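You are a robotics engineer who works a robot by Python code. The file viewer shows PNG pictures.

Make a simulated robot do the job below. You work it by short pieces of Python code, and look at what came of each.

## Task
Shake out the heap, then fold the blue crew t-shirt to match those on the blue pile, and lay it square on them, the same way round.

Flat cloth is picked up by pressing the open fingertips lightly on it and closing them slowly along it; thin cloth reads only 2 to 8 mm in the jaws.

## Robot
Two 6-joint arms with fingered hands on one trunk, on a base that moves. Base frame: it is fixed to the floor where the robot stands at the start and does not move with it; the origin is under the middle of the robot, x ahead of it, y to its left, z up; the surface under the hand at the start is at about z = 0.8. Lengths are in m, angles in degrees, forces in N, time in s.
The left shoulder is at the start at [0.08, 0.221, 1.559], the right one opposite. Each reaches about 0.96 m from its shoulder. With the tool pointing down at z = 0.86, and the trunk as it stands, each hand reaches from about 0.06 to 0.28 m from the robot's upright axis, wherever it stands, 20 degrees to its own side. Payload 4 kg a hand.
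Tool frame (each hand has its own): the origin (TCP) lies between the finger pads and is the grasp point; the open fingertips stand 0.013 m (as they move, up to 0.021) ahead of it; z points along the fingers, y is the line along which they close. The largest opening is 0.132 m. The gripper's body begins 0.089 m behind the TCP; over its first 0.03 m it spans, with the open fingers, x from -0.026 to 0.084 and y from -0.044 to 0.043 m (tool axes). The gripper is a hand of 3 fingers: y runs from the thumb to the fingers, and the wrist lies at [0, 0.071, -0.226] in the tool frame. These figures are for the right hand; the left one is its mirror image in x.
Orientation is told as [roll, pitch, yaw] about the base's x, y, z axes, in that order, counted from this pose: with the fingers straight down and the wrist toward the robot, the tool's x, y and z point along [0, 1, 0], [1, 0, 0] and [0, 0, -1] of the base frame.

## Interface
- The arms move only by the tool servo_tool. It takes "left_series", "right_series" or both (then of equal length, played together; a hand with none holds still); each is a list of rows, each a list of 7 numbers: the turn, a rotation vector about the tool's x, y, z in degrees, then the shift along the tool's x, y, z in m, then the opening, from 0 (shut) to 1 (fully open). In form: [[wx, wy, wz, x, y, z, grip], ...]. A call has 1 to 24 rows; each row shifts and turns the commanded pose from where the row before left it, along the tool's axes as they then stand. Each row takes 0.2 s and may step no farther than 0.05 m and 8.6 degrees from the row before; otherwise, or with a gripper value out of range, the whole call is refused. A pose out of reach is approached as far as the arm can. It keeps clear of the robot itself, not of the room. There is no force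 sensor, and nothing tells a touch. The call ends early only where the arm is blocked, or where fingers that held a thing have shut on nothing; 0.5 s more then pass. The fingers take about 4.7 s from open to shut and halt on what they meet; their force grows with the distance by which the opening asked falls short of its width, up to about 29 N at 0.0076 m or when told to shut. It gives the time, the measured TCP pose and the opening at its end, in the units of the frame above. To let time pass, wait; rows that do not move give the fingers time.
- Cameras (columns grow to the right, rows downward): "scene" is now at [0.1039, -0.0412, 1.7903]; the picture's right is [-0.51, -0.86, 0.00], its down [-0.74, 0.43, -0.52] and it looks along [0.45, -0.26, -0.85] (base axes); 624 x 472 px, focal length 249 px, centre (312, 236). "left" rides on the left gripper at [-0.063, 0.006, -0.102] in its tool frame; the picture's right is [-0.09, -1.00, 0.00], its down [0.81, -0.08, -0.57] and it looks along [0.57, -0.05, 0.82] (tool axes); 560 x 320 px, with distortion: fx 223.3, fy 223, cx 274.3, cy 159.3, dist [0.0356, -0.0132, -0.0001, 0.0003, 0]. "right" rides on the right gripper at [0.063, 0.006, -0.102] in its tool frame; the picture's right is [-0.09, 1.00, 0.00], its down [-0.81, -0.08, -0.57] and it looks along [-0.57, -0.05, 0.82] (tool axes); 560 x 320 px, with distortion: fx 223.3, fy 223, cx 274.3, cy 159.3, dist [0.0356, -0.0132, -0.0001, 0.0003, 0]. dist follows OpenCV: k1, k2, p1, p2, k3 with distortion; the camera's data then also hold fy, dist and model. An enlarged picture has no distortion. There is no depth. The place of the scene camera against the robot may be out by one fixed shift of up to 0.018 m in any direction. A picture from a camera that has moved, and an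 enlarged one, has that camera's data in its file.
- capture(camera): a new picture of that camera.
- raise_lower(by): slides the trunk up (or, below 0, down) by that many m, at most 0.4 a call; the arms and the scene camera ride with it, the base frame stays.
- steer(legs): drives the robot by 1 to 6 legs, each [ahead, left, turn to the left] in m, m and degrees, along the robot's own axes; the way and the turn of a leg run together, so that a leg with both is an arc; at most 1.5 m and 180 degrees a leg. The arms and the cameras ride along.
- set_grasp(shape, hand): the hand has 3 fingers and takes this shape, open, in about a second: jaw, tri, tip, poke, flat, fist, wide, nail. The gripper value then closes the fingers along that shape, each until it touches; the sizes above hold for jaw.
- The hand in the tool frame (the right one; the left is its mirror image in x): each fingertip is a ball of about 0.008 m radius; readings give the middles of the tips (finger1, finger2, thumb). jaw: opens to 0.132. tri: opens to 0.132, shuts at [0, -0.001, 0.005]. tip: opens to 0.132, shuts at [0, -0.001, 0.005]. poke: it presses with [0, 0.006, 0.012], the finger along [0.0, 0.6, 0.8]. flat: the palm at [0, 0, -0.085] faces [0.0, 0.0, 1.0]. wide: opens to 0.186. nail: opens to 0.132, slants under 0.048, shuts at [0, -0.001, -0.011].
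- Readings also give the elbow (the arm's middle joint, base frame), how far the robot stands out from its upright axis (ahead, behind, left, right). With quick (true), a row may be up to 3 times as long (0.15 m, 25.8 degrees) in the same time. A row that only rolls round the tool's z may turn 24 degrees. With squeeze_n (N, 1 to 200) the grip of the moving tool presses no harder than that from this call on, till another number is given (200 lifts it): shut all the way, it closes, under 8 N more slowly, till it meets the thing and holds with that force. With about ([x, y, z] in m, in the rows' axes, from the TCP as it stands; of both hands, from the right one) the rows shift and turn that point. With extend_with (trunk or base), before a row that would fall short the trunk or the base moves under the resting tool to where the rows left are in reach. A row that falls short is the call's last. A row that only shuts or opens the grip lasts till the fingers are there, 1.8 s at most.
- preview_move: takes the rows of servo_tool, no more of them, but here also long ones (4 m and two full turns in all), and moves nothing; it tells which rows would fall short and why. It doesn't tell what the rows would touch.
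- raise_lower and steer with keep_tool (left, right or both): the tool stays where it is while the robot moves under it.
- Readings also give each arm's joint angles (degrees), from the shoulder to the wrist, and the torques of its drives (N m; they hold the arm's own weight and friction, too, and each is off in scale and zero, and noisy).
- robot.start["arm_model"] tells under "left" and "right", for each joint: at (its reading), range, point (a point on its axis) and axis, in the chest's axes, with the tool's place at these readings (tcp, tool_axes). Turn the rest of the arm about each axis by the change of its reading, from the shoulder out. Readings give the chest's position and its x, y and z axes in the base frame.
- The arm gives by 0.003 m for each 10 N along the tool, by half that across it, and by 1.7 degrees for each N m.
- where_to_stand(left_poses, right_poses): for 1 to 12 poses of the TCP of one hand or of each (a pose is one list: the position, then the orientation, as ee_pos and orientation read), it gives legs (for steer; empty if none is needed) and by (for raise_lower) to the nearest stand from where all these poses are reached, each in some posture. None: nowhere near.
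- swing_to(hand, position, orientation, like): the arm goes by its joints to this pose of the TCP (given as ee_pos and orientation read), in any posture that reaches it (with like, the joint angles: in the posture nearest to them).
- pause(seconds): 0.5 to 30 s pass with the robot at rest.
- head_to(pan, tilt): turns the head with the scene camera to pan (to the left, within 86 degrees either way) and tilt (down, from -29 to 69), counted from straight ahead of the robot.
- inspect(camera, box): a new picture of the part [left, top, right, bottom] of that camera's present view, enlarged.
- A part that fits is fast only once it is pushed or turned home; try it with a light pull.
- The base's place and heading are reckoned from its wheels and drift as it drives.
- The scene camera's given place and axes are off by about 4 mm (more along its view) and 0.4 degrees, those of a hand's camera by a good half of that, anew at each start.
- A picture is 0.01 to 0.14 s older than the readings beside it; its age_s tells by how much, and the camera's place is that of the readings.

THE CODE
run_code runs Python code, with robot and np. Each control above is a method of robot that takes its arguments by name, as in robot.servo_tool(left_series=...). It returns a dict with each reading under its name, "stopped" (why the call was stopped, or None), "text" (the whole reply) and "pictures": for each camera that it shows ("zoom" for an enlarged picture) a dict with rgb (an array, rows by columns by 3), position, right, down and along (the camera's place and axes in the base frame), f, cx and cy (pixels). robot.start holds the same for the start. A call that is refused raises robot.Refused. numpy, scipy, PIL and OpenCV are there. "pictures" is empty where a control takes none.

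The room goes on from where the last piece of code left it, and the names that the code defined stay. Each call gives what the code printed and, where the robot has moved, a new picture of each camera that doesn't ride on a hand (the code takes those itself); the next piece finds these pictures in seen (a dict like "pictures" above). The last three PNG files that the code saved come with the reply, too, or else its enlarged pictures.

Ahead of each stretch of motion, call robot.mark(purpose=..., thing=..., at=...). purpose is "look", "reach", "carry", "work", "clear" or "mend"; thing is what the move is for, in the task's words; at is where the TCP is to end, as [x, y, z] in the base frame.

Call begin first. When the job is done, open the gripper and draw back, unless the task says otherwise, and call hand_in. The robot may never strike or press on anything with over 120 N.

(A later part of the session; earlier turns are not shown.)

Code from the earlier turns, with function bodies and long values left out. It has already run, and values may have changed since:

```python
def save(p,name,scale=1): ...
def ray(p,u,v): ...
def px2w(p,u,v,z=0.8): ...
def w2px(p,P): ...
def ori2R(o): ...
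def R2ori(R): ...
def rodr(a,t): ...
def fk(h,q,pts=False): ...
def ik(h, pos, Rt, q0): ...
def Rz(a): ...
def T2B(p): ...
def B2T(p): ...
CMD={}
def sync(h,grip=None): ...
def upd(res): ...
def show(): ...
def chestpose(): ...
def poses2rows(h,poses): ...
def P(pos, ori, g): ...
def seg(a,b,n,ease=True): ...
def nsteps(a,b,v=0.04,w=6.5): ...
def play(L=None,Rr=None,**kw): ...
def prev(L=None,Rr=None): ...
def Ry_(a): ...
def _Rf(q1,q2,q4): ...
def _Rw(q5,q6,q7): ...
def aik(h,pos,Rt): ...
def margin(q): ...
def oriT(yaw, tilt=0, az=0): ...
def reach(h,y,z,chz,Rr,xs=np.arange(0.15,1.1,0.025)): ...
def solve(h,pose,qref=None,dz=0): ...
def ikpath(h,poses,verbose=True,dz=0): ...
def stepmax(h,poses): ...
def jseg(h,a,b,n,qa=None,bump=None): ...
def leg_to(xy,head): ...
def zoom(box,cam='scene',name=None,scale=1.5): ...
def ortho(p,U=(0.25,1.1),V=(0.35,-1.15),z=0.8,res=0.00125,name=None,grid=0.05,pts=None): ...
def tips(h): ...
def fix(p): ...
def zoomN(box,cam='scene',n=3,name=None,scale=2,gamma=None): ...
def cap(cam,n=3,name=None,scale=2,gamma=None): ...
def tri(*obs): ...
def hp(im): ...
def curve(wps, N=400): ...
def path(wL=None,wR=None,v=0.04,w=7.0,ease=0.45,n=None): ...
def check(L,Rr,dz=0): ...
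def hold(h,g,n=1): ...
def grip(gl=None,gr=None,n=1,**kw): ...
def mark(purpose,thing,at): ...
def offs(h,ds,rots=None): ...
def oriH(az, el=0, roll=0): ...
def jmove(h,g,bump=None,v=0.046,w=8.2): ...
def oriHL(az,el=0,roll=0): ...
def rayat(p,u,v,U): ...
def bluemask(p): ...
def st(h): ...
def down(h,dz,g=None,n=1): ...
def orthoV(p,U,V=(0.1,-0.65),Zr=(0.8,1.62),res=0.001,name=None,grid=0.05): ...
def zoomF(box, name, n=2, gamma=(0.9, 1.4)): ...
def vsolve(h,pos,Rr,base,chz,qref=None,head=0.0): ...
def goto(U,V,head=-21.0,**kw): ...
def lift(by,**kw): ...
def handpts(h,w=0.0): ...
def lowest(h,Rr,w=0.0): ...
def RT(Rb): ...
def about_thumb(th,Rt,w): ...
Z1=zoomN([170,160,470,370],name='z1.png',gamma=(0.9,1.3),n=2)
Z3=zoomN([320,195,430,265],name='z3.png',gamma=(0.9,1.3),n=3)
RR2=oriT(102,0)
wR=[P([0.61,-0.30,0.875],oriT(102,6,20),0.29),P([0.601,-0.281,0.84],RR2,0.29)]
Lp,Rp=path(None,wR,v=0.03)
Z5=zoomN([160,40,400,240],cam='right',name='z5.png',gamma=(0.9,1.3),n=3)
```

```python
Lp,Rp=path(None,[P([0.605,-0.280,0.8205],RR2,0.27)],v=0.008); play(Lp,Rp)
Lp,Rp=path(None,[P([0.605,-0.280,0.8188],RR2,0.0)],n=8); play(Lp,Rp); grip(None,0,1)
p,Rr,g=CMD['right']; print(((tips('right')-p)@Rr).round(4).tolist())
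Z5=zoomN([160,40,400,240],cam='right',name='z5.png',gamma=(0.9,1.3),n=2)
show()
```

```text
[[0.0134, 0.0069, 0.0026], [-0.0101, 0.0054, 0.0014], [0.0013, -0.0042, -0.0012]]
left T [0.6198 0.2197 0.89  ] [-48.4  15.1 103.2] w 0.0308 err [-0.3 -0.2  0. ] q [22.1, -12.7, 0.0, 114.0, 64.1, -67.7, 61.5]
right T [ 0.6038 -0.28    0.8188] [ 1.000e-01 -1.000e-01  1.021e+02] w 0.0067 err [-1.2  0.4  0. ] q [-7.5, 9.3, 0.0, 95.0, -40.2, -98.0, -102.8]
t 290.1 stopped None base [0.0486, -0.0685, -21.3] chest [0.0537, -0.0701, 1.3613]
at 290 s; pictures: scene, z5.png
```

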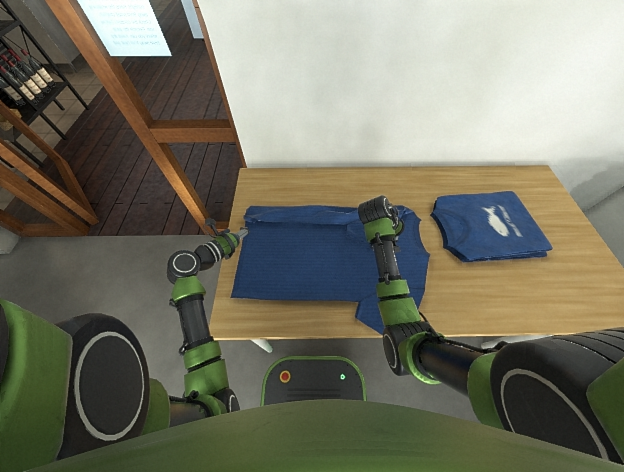

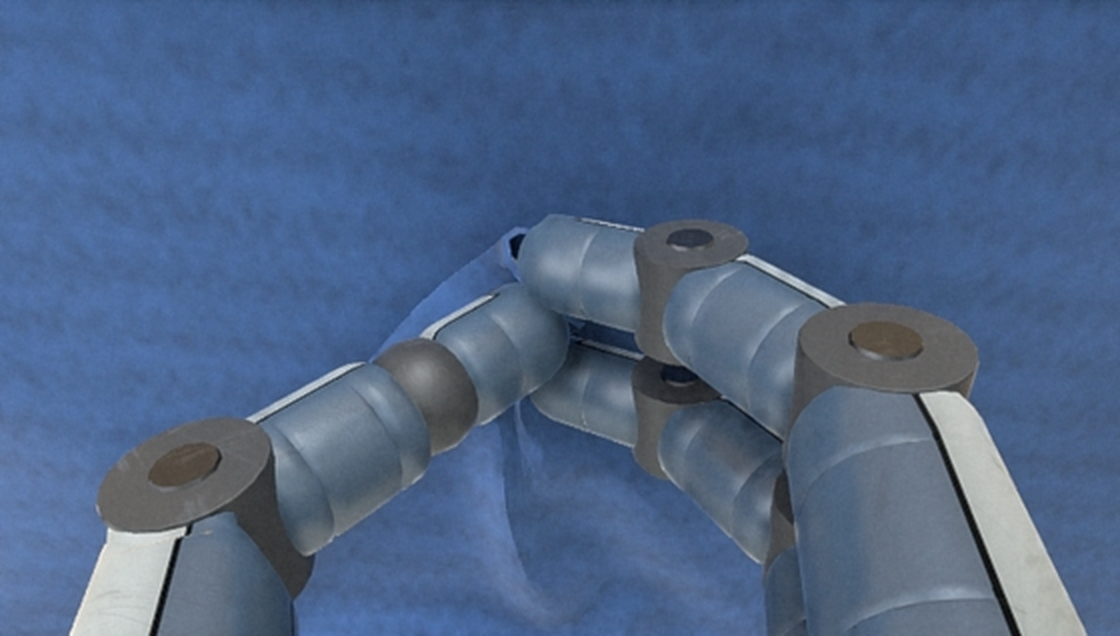

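```python
sync('right')
mark('mend','far side fold of the t-shirt',[0.81,-0.295,1.03])
wR=[P([0.615,-0.285,0.872],oriT(102,8),0.0)]
Lp,Rp=path(None,wR,v=0.02); check(Lp,Rp); play(Lp,Rp)
Z5=zoomN([160,40,400,240],cam='right',name='z5.png',gamma=(0.9,1.3),n=2)
Z1=zoomN([170,160,470,370],name='z1.png',gamma=(0.9,1.3),n=2); show()
wR=[P([0.655,-0.292,0.955],oriT(102,18),0.0),P([0.73,-0.296,1.012],oriT(100,26),0.0),P([0.812,-0.297,1.030],oriT(100,28),0.0)]
Lp,Rp=path(None,wR,v=0.03); check(Lp,Rp)
```

```text
right margins [18, 17, 17, 17, 17] maxjump 2.9 end q [  -7.    8.    0.  104.  -41.  -98. -104.]
  n 5 step (np.float64(2.3), np.float64(0.015))
left T [0.6199 0.2198 0.89  ] [-48.4  15.1 103.2] w 0.0308 err [-0.2 -0.2  0. ] q [22.1, -12.7, 0.0, 113.9, 64.1, -67.7, 61.5]
right T [ 0.6154 -0.2853  0.871 ] [ -7.7   1.6 102. ] w 0.0065 err [ 0.3 -0.4 -1. ] q [-7.1, 7.9, 0.0, 105.0, -41.2, -98.1, -103.8]
t 291.8 stopped None base [0.0486, -0.0685, -21.3] chest [0.0536, -0.0702, 1.3613]
right margins [17, 17, 17, 17, 17, 18, 19, 21, 23, 24, 26] maxjump 5.2 end q [ -4.  34.   0.  89. -42. -89. -98.]
  n 11 step (np.float64(3.2), np.float64(0.029))
at 293 s; pictures: scene, z5.png, z1.png
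```

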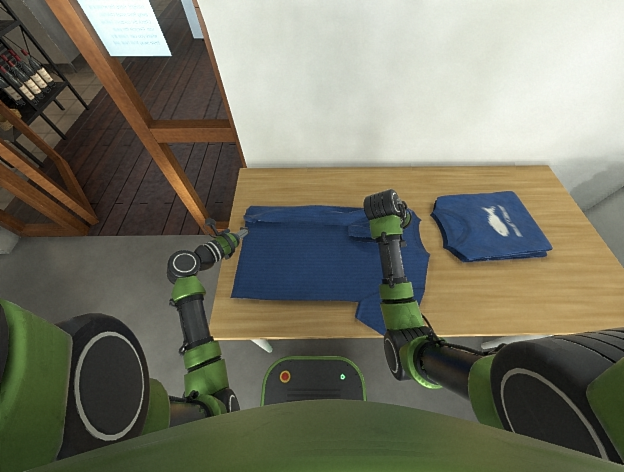

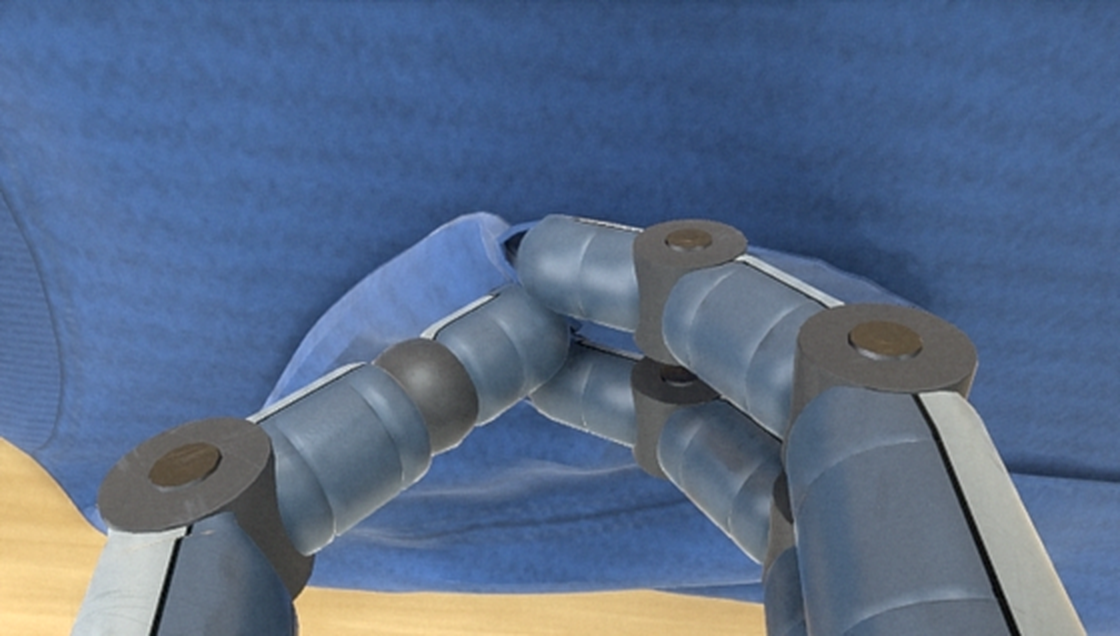

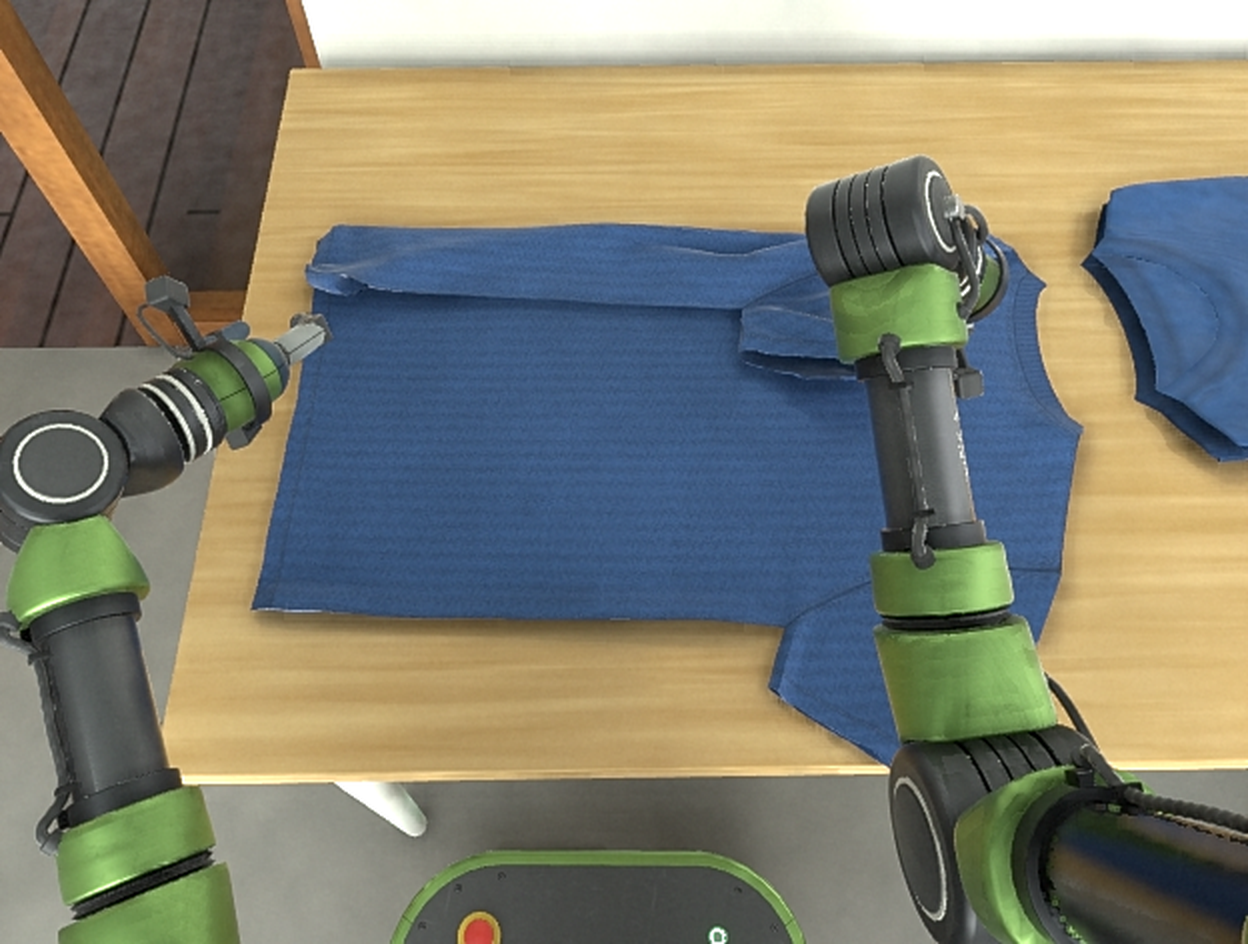

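```python
play(Lp,Rp); show()
Z1=zoomN([170,130,470,370],name='z1.png',gamma=(0.9,1.3),n=2)
B=cap('right',name='b.png',gamma=(0.9,1.3))
A=cap('left',name='a.png',gamma=(0.9,1.3))
```

```text
left T [0.6199 0.2198 0.8901] [-48.4  15.1 103.2] w 0.0308 err [-0.2 -0.2  0.1] q [22.2, -12.8, 0.0, 114.1, 64.1, -67.7, 61.5]
right T [ 0.8121 -0.2962  1.0295] [-27.6   4.9  98.9] w 0.0065 err [ 0.4  0.7 -0.5] q [-4.5, 32.9, 0.0, 90.6, -41.9, -90.0, -98.4]
t 297.5 stopped None base [0.0486, -0.0685, -21.3] chest [0.0545, -0.0705, 1.3613]
at 299 s; pictures: scene, z1.png, b.png, a.png
```

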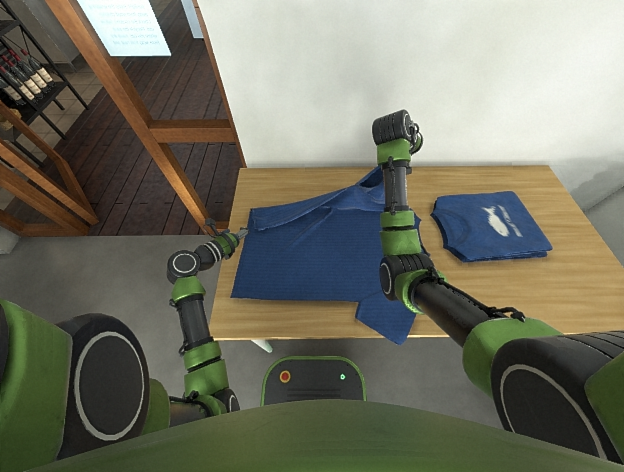

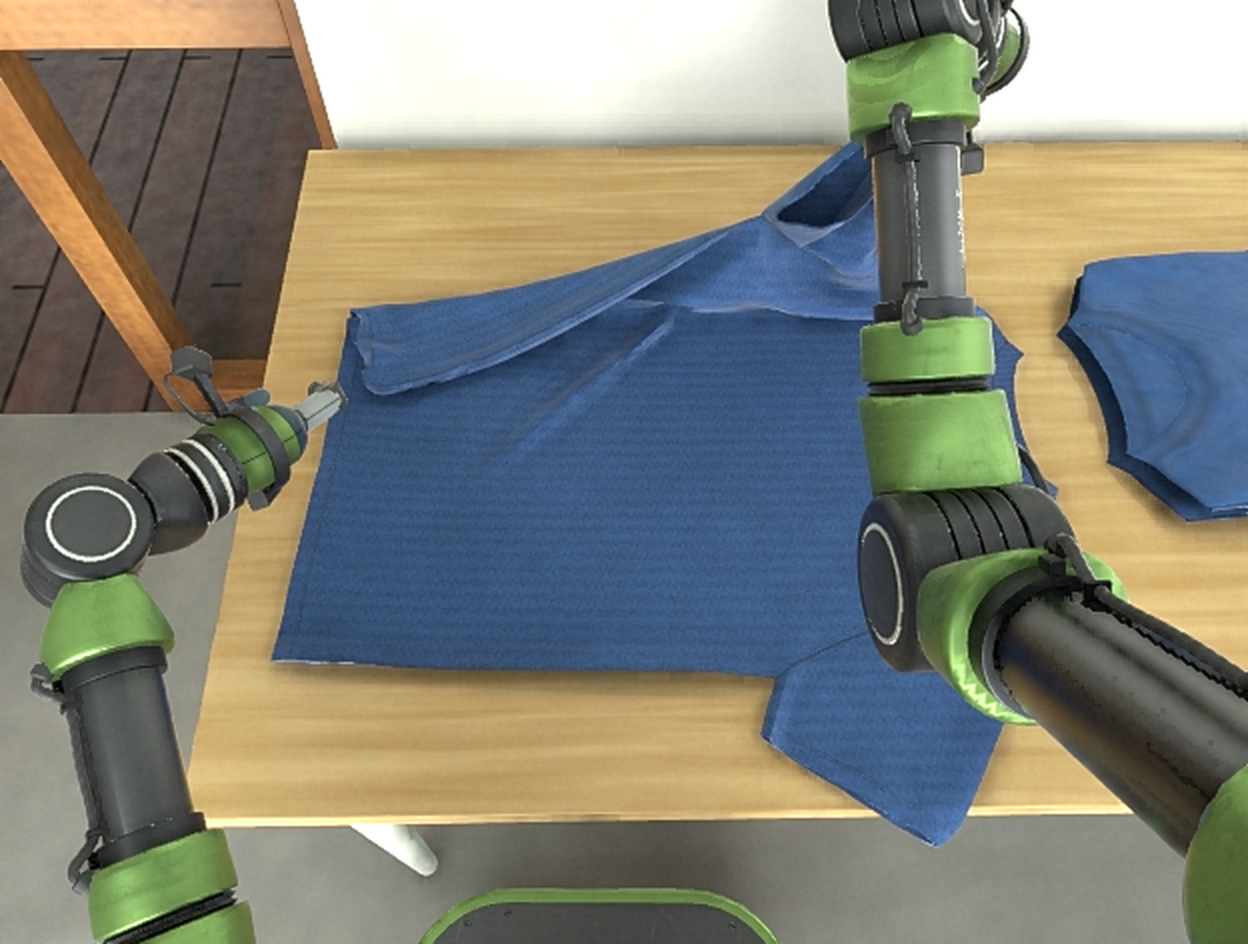

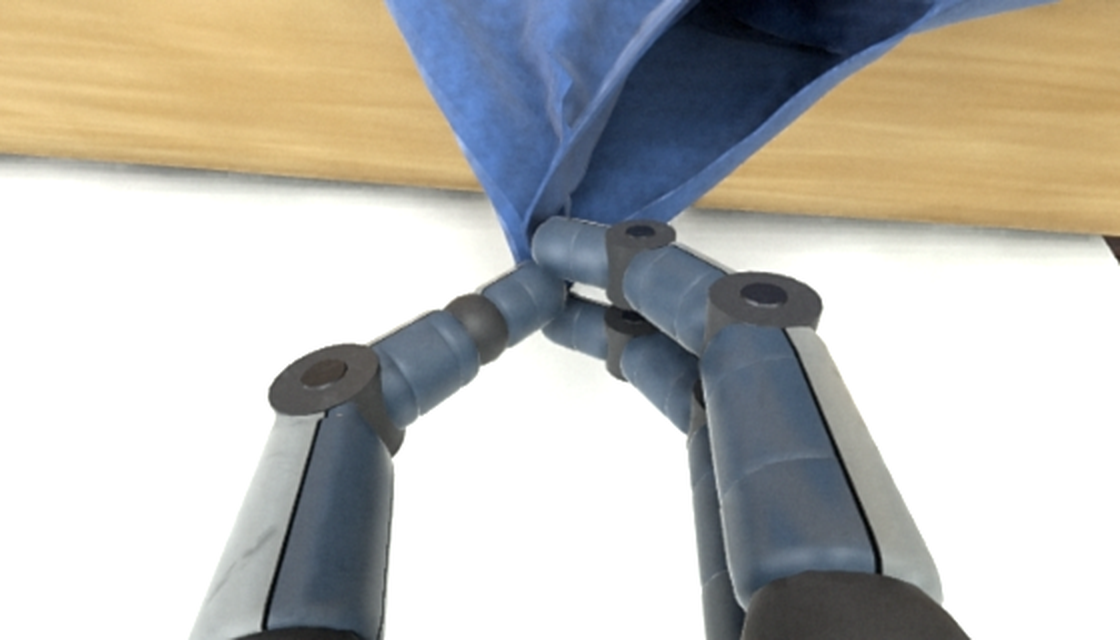

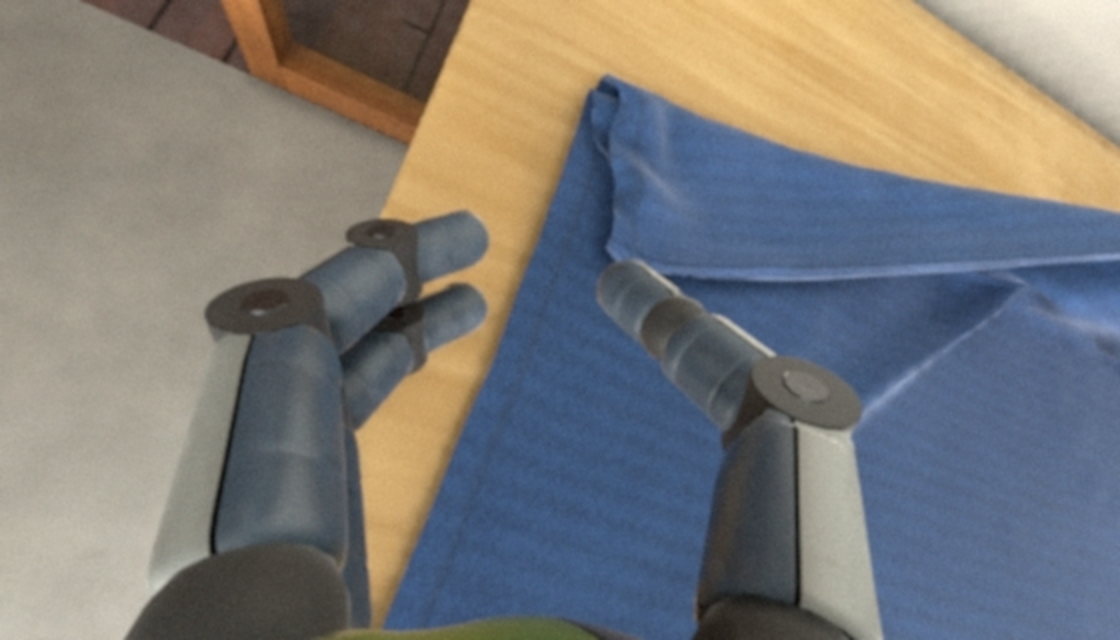

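```python
mark('work','far side fold of the t-shirt',[0.595,-0.291,0.828])
wR=[P([0.745,-0.294,1.012],oriT(100,26),0.0),P([0.668,-0.292,0.965],oriT(102,20),0.0),P([0.618,-0.291,0.897],oriT(102,12),0.0),P([0.598,-0.291,0.835],oriT(102,6),0.0)]
Lp,Rp=path(None,wR,v=0.026); check(Lp,Rp); play(Lp,Rp); show()
Z1=zoomN([170,160,470,370],name='z1.png',gamma=(0.9,1.3),n=2); ortho(Z1,(0.45,0.9),(0.3,-0.55),0.812,0.0007,name='o.png')
B=cap('right',name='b.png',gamma=(0.9,1.3))
```

```text
right margins [25, 23, 21, 20, 19, 18, 18, 18, 17, 18, 18, 19, 20, 20] maxjump 4.4 end q [  -6.    6.    0.  102.  -41.  -95. -102.]
  n 14 step (np.float64(2.4), np.float64(0.025))
left T [0.6199 0.2198 0.8901] [-48.4  15.1 103.2] w 0.0308 err [-0.2 -0.2  0.1] q [22.1, -12.6, 0.0, 113.9, 64.1, -67.7, 61.5]
right T [ 0.5984 -0.2912  0.8344] [ -5.9   1.3 102. ] w 0.0061 err [ 0.3 -0.3 -0.6] q [-6.5, 5.1, 0.0, 102.5, -40.7, -95.0, -101.8]
t 302.6 stopped None base [0.0486, -0.0685, -21.3] chest [0.0535, -0.0701, 1.3613]
at 303 s; pictures: scene, z1.png, o.png, b.png
```

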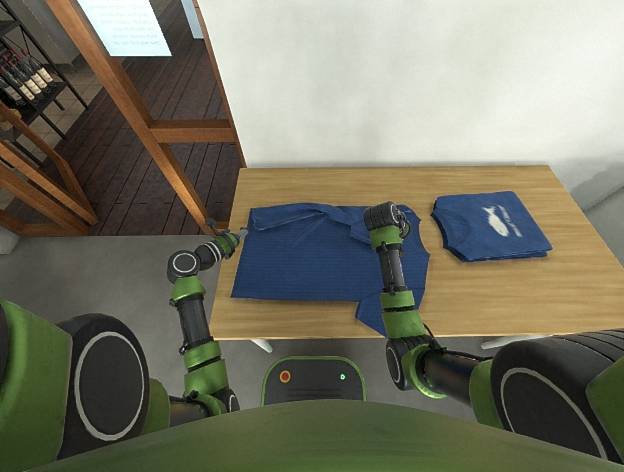

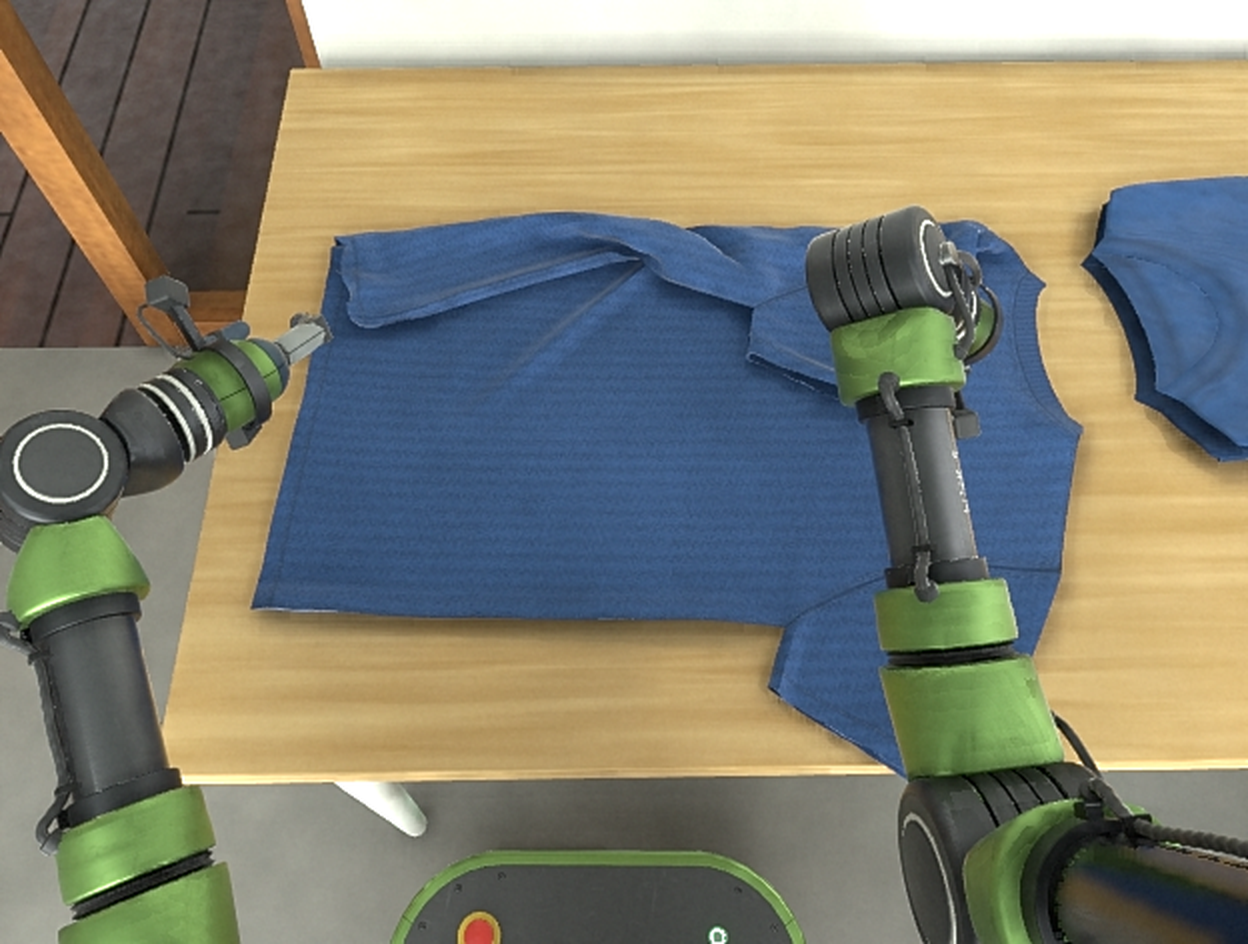

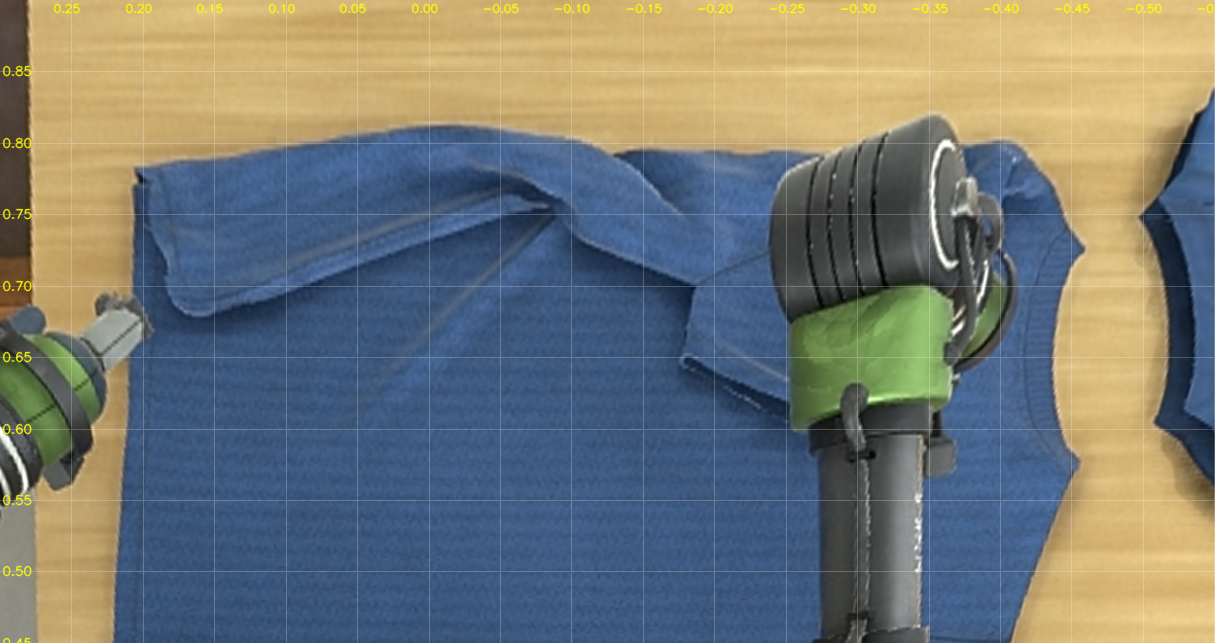

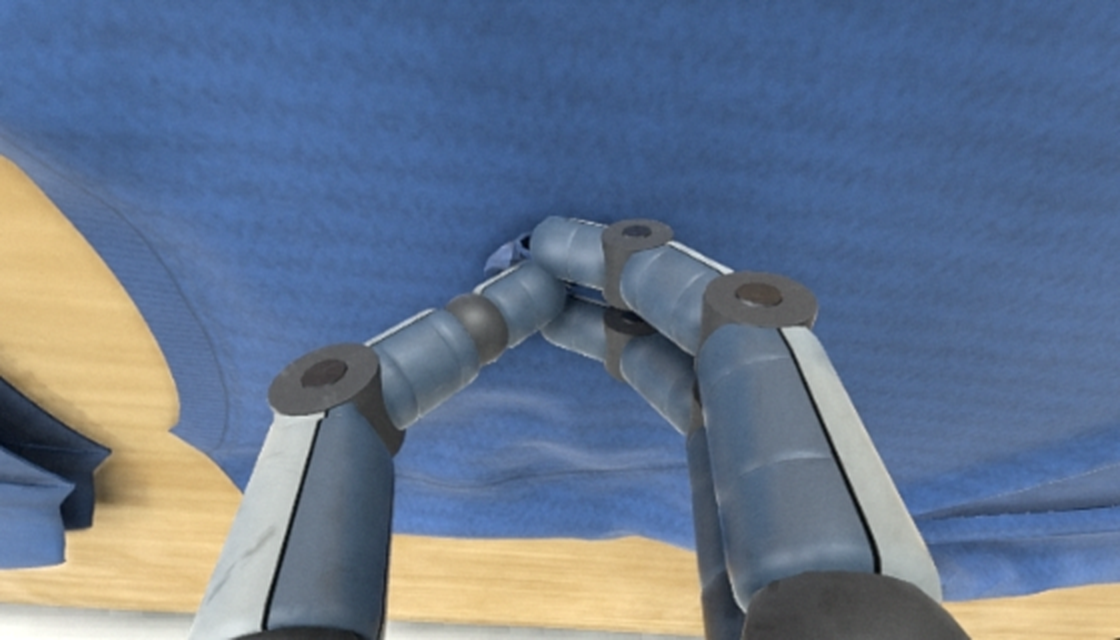

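```python
Z2=zoomN([230,190,350,260],name='z2.png',gamma=(0.9,1.3),n=3)
A=cap('left',name='a.png',gamma=(0.9,1.3))
Z4=zoomN([250,20,420,180],cam='left',name='z4.png',gamma=(0.9,1.3),n=3)
```

```text
at 303 s; pictures: z2.png, a.png, z4.png
```

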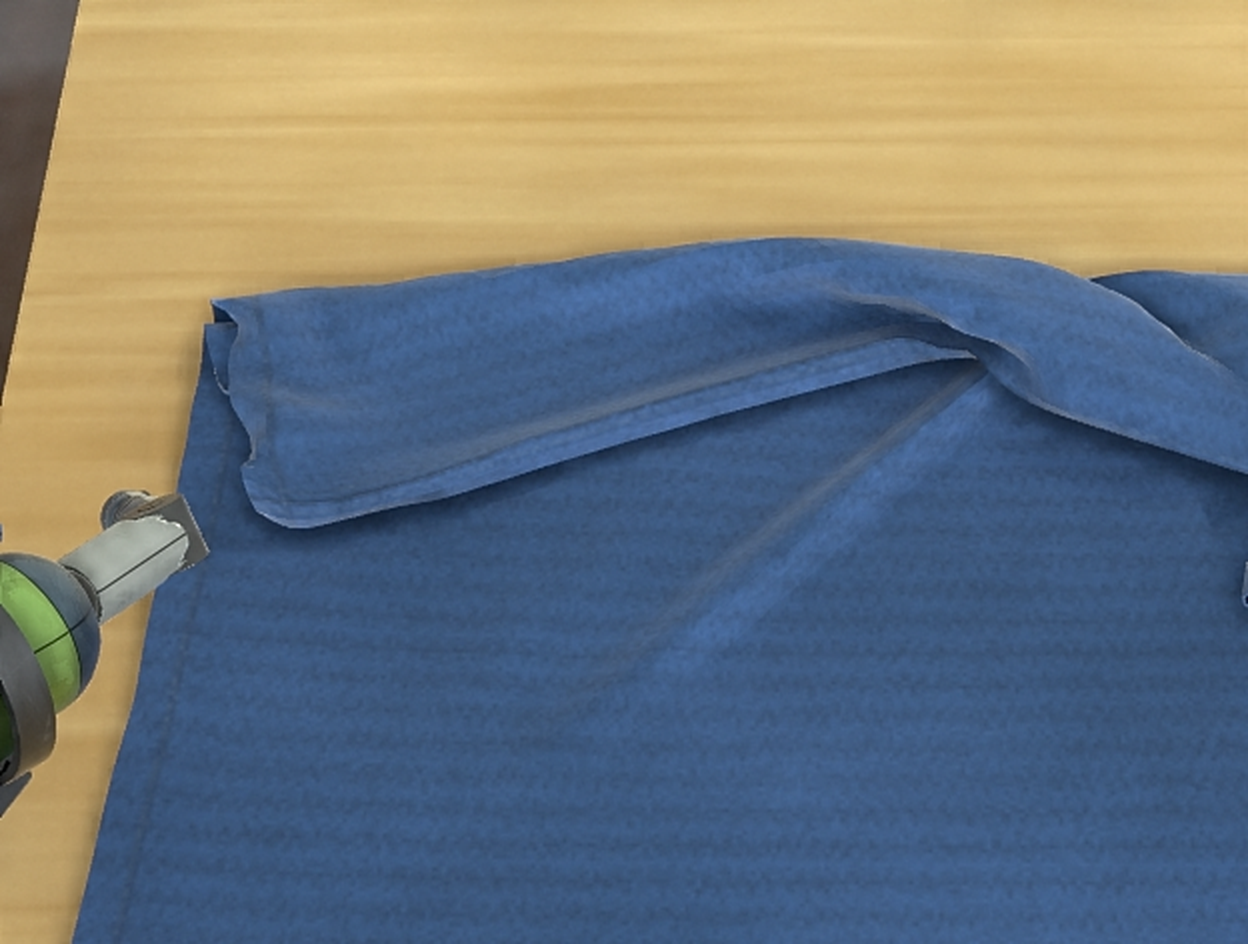

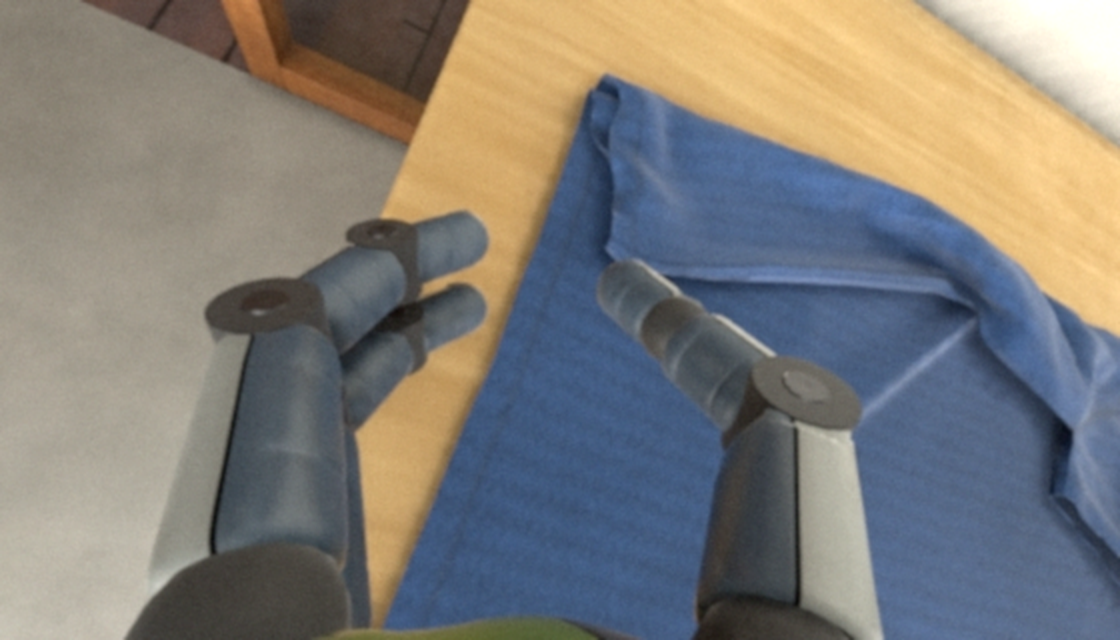

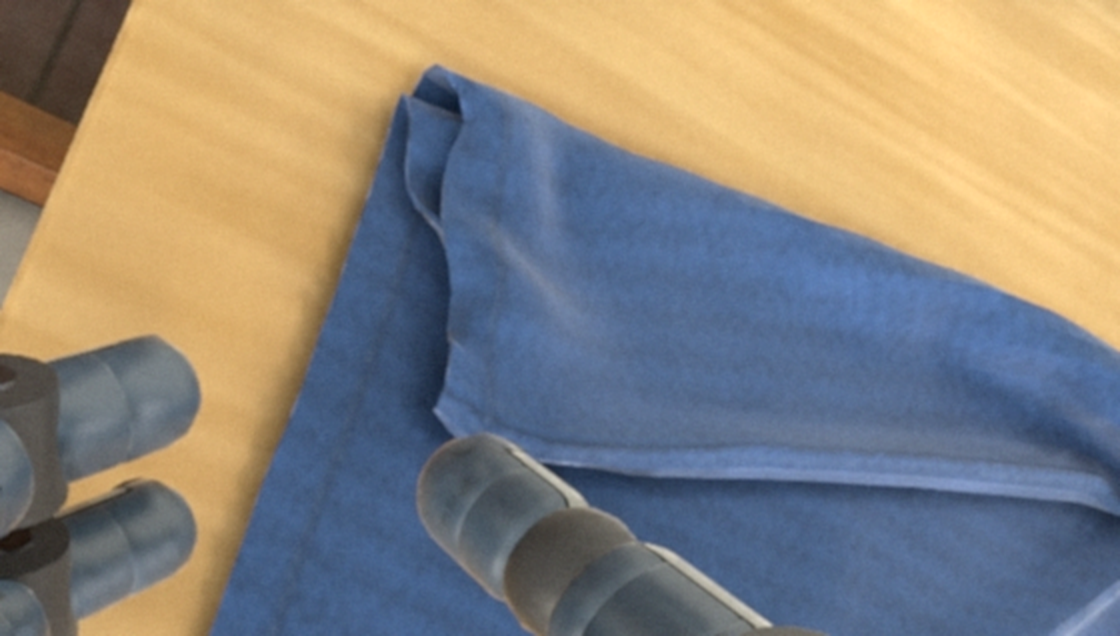

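```python
print(tri((Z2,243/2,467/2),(Z4,433/2,410/2)))
print(tri((Z2,212/2,299/2),(Z4,437/2,65/2)), tri((Z2,205/2,323/2),(Z4,402/2,95/2)), tri((Z2,236/2,325/2),(Z4,462/2,112/2)))
print('kink',tri((Z2,980/2,360/2),(A,975/2,312/2)))
for u,v in ((255,510),(295,528),(420,505),(262,500)): print([B2T(px2w(Z2,u/2,v/2,z)).round(3).tolist() for z in (0.808,0.815)])
```

```text
(array([0.6859, 0.1815, 0.8247]), [0.0091, 0.0091])
(array([0.7812, 0.2054, 0.8119]), [0.0016, 0.0016]) (array([0.7779, 0.2099, 0.8009]), [0.0019, 0.0019]) (array([0.769 , 0.1949, 0.8128]), [0.0008, 0.0008])
kink (array([ 0.7527, -0.086 ,  0.8106]), [0.0017, 0.0017])
[[0.689, 0.179, 0.808], [0.685, 0.177, 0.815]]
[[0.681, 0.164, 0.808], [0.677, 0.162, 0.815]]
[[0.691, 0.12, 0.808], [0.687, 0.118, 0.815]]
[[0.694, 0.177, 0.808], [0.689, 0.175, 0.815]]
at 303 s; pictures: none, as the robot has not moved
```

```python
sync('left')
RL2=oriT(98,0)
wL=[P([0.675,0.185,0.868],oriT(102,16),0.23),P([0.699,0.170,0.838],RL2,0.23)]
Lp,Rp=path(wL,None,v=0.03); check(Lp,Rp)
mark('mend','far hem corner',[0.699,0.170,0.82]); play(Lp,Rp); show()
Z4=zoomN([170,60,400,240],cam='left',name='z4.png',gamma=(0.9,1.3),n=2)
Z2b=zoomN([230,190,350,260],name='z2.png',gamma=(0.9,1.3),n=2)
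```

```text
left margins [34, 35, 37, 32, 28, 24, 21, 19, 18] maxjump 8.3 end q [  7.  26.   0.  74.  41. -97.  97.]
  n 9 step (np.float64(6.8), np.float64(0.016))
left T [0.6992 0.1692 0.8383] [ 0.2  0.3 97.9] w 0.0292 err [-0.1 -0.8  0.3] q [7.2, 25.3, 0.0, 75.4, 40.7, -97.6, 97.7]
right T [ 0.5984 -0.2912  0.8345] [ -5.9   1.3 102. ] w 0.0047 err [ 0.3 -0.3 -0.5] q [-6.6, 4.9, 0.0, 102.8, -40.7, -95.1, -101.8]
t 305.3 stopped None base [0.0486, -0.0685, -21.3] chest [0.0548, -0.0706, 1.3613]
at 305 s; pictures: scene, z4.png, z2.png
```

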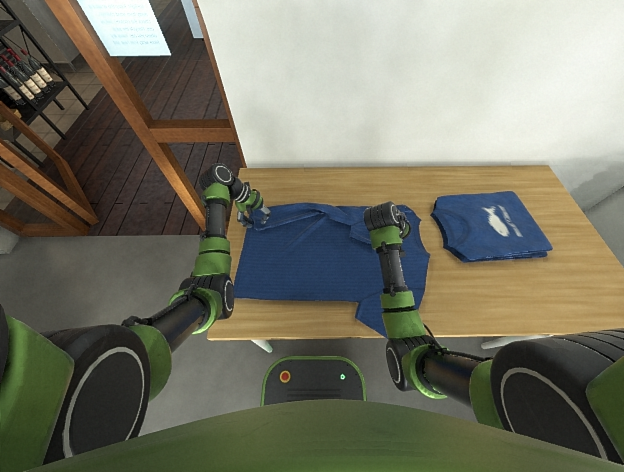

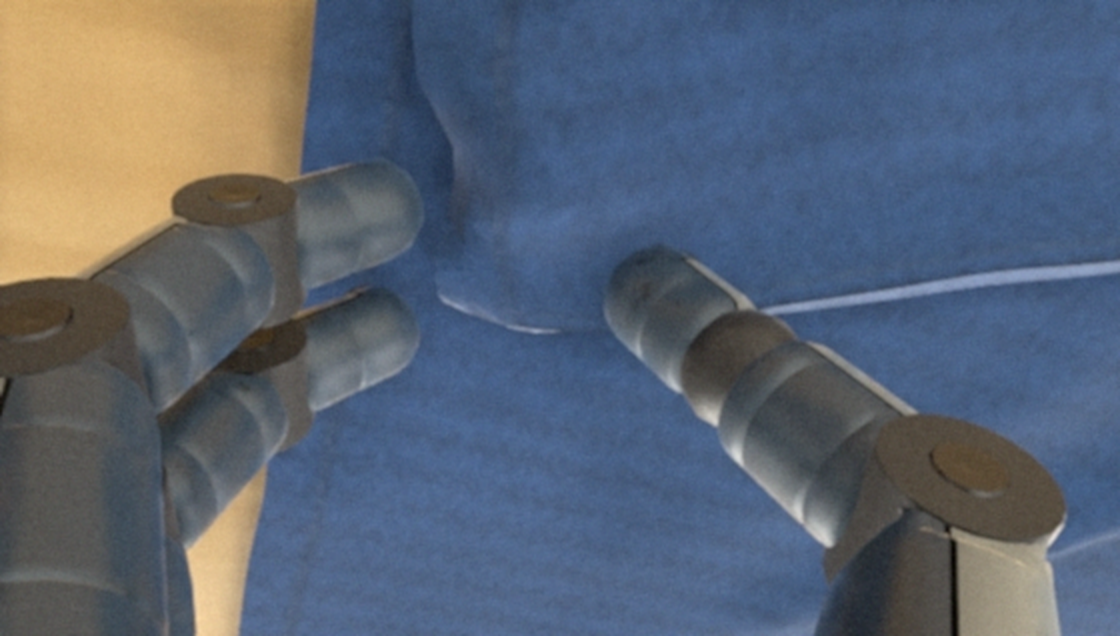

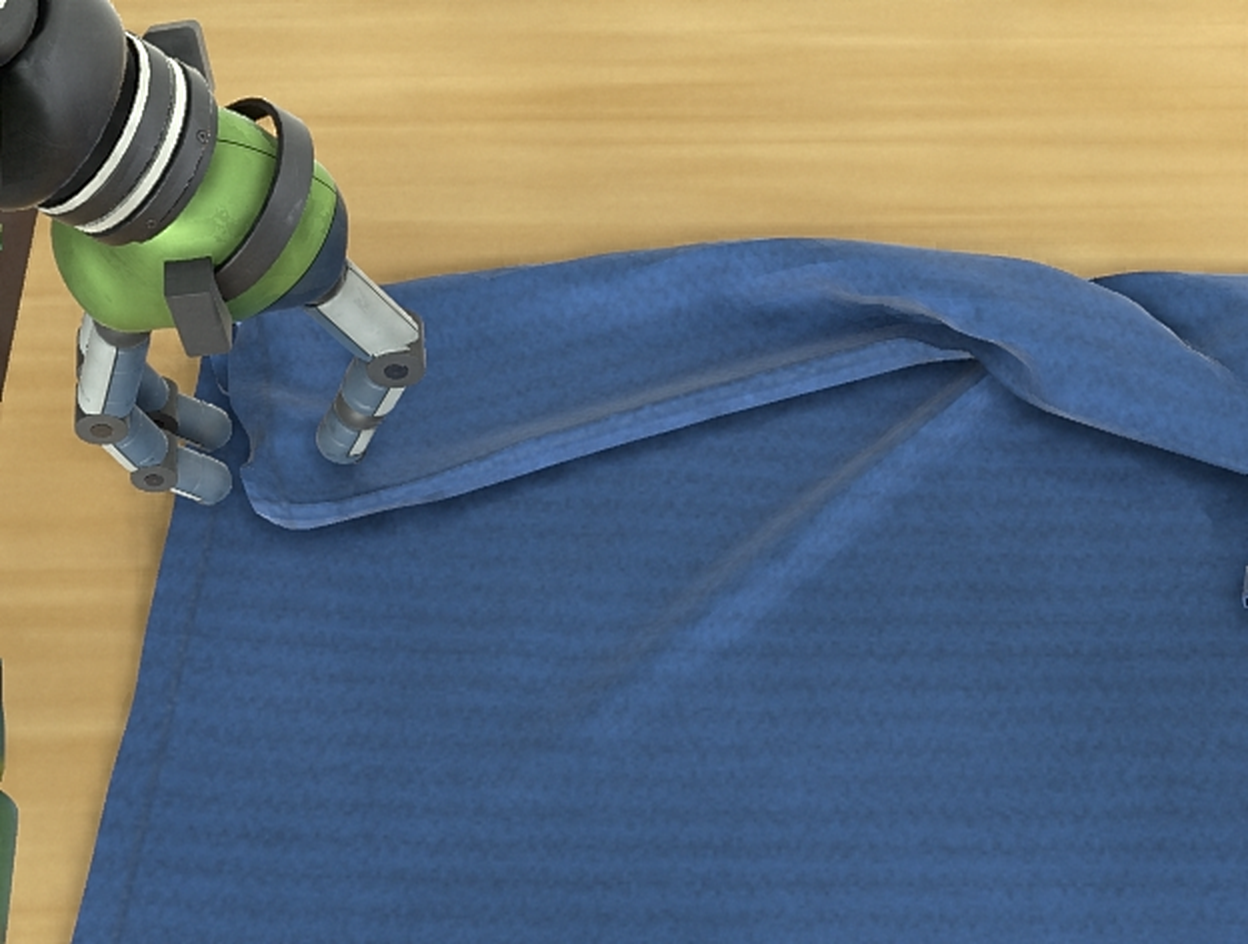

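```python
Lp,Rp=path([P([0.700,0.170,0.8208],RL2,0.23)],None,v=0.008); play(Lp,Rp)
Lp,Rp=path([P([0.700,0.171,0.8192],RL2,0.0)],None,n=7); play(Lp,Rp); grip(0,None,1)
p,Rr,g=CMD['left']; print(((tips('left')-p)@Rr).round(4).tolist())
Lp,Rp=path([P([0.712,0.18,0.838],RL2,0.0),P([0.733,0.196,0.842],oriT(92,4),0.0)],None,v=0.012); check(Lp,Rp); play(Lp,Rp); show()
Z4=zoomN([170,60,400,240],cam='left',name='z4.png',gamma=(0.9,1.3),n=2)
Z2=zoomN([230,190,350,260],name='z2.png',gamma=(0.9,1.3),n=2)
Z1=zoomN([170,160,470,370],name='z1.png',gamma=(0.9,1.3),n=2)
```

```text
[[-0.0112, 0.0071, 0.0026], [0.0122, 0.0058, 0.0024], [0.0006, -0.0062, -0.0019]]
left margins [20, 19, 19, 18, 18, 18] maxjump 3.9 end q [  9.  31.   0.  66.  41. -97.  87.]
  n 6 step (np.float64(3.3), np.float64(0.011))
left T [0.7329 0.1958 0.8421] [-4.   0.2 92.1] w 0.0101 err [-0.2 -0.2  0.1] q [9.5, 30.3, 0.0, 68.1, 40.8, -97.9, 87.2]
right T [ 0.5985 -0.2912  0.8345] [ -5.9   1.3 101.9] w 0.0047 err [ 0.4 -0.3 -0.5] q [-6.6, 4.9, 0.0, 102.8, -40.7, -95.1, -101.8]
t 310.7 stopped None base [0.0486, -0.0685, -21.3] chest [0.0549, -0.0706, 1.3613]
at 311 s; pictures: scene, z4.png, z2.png, z1.png
```

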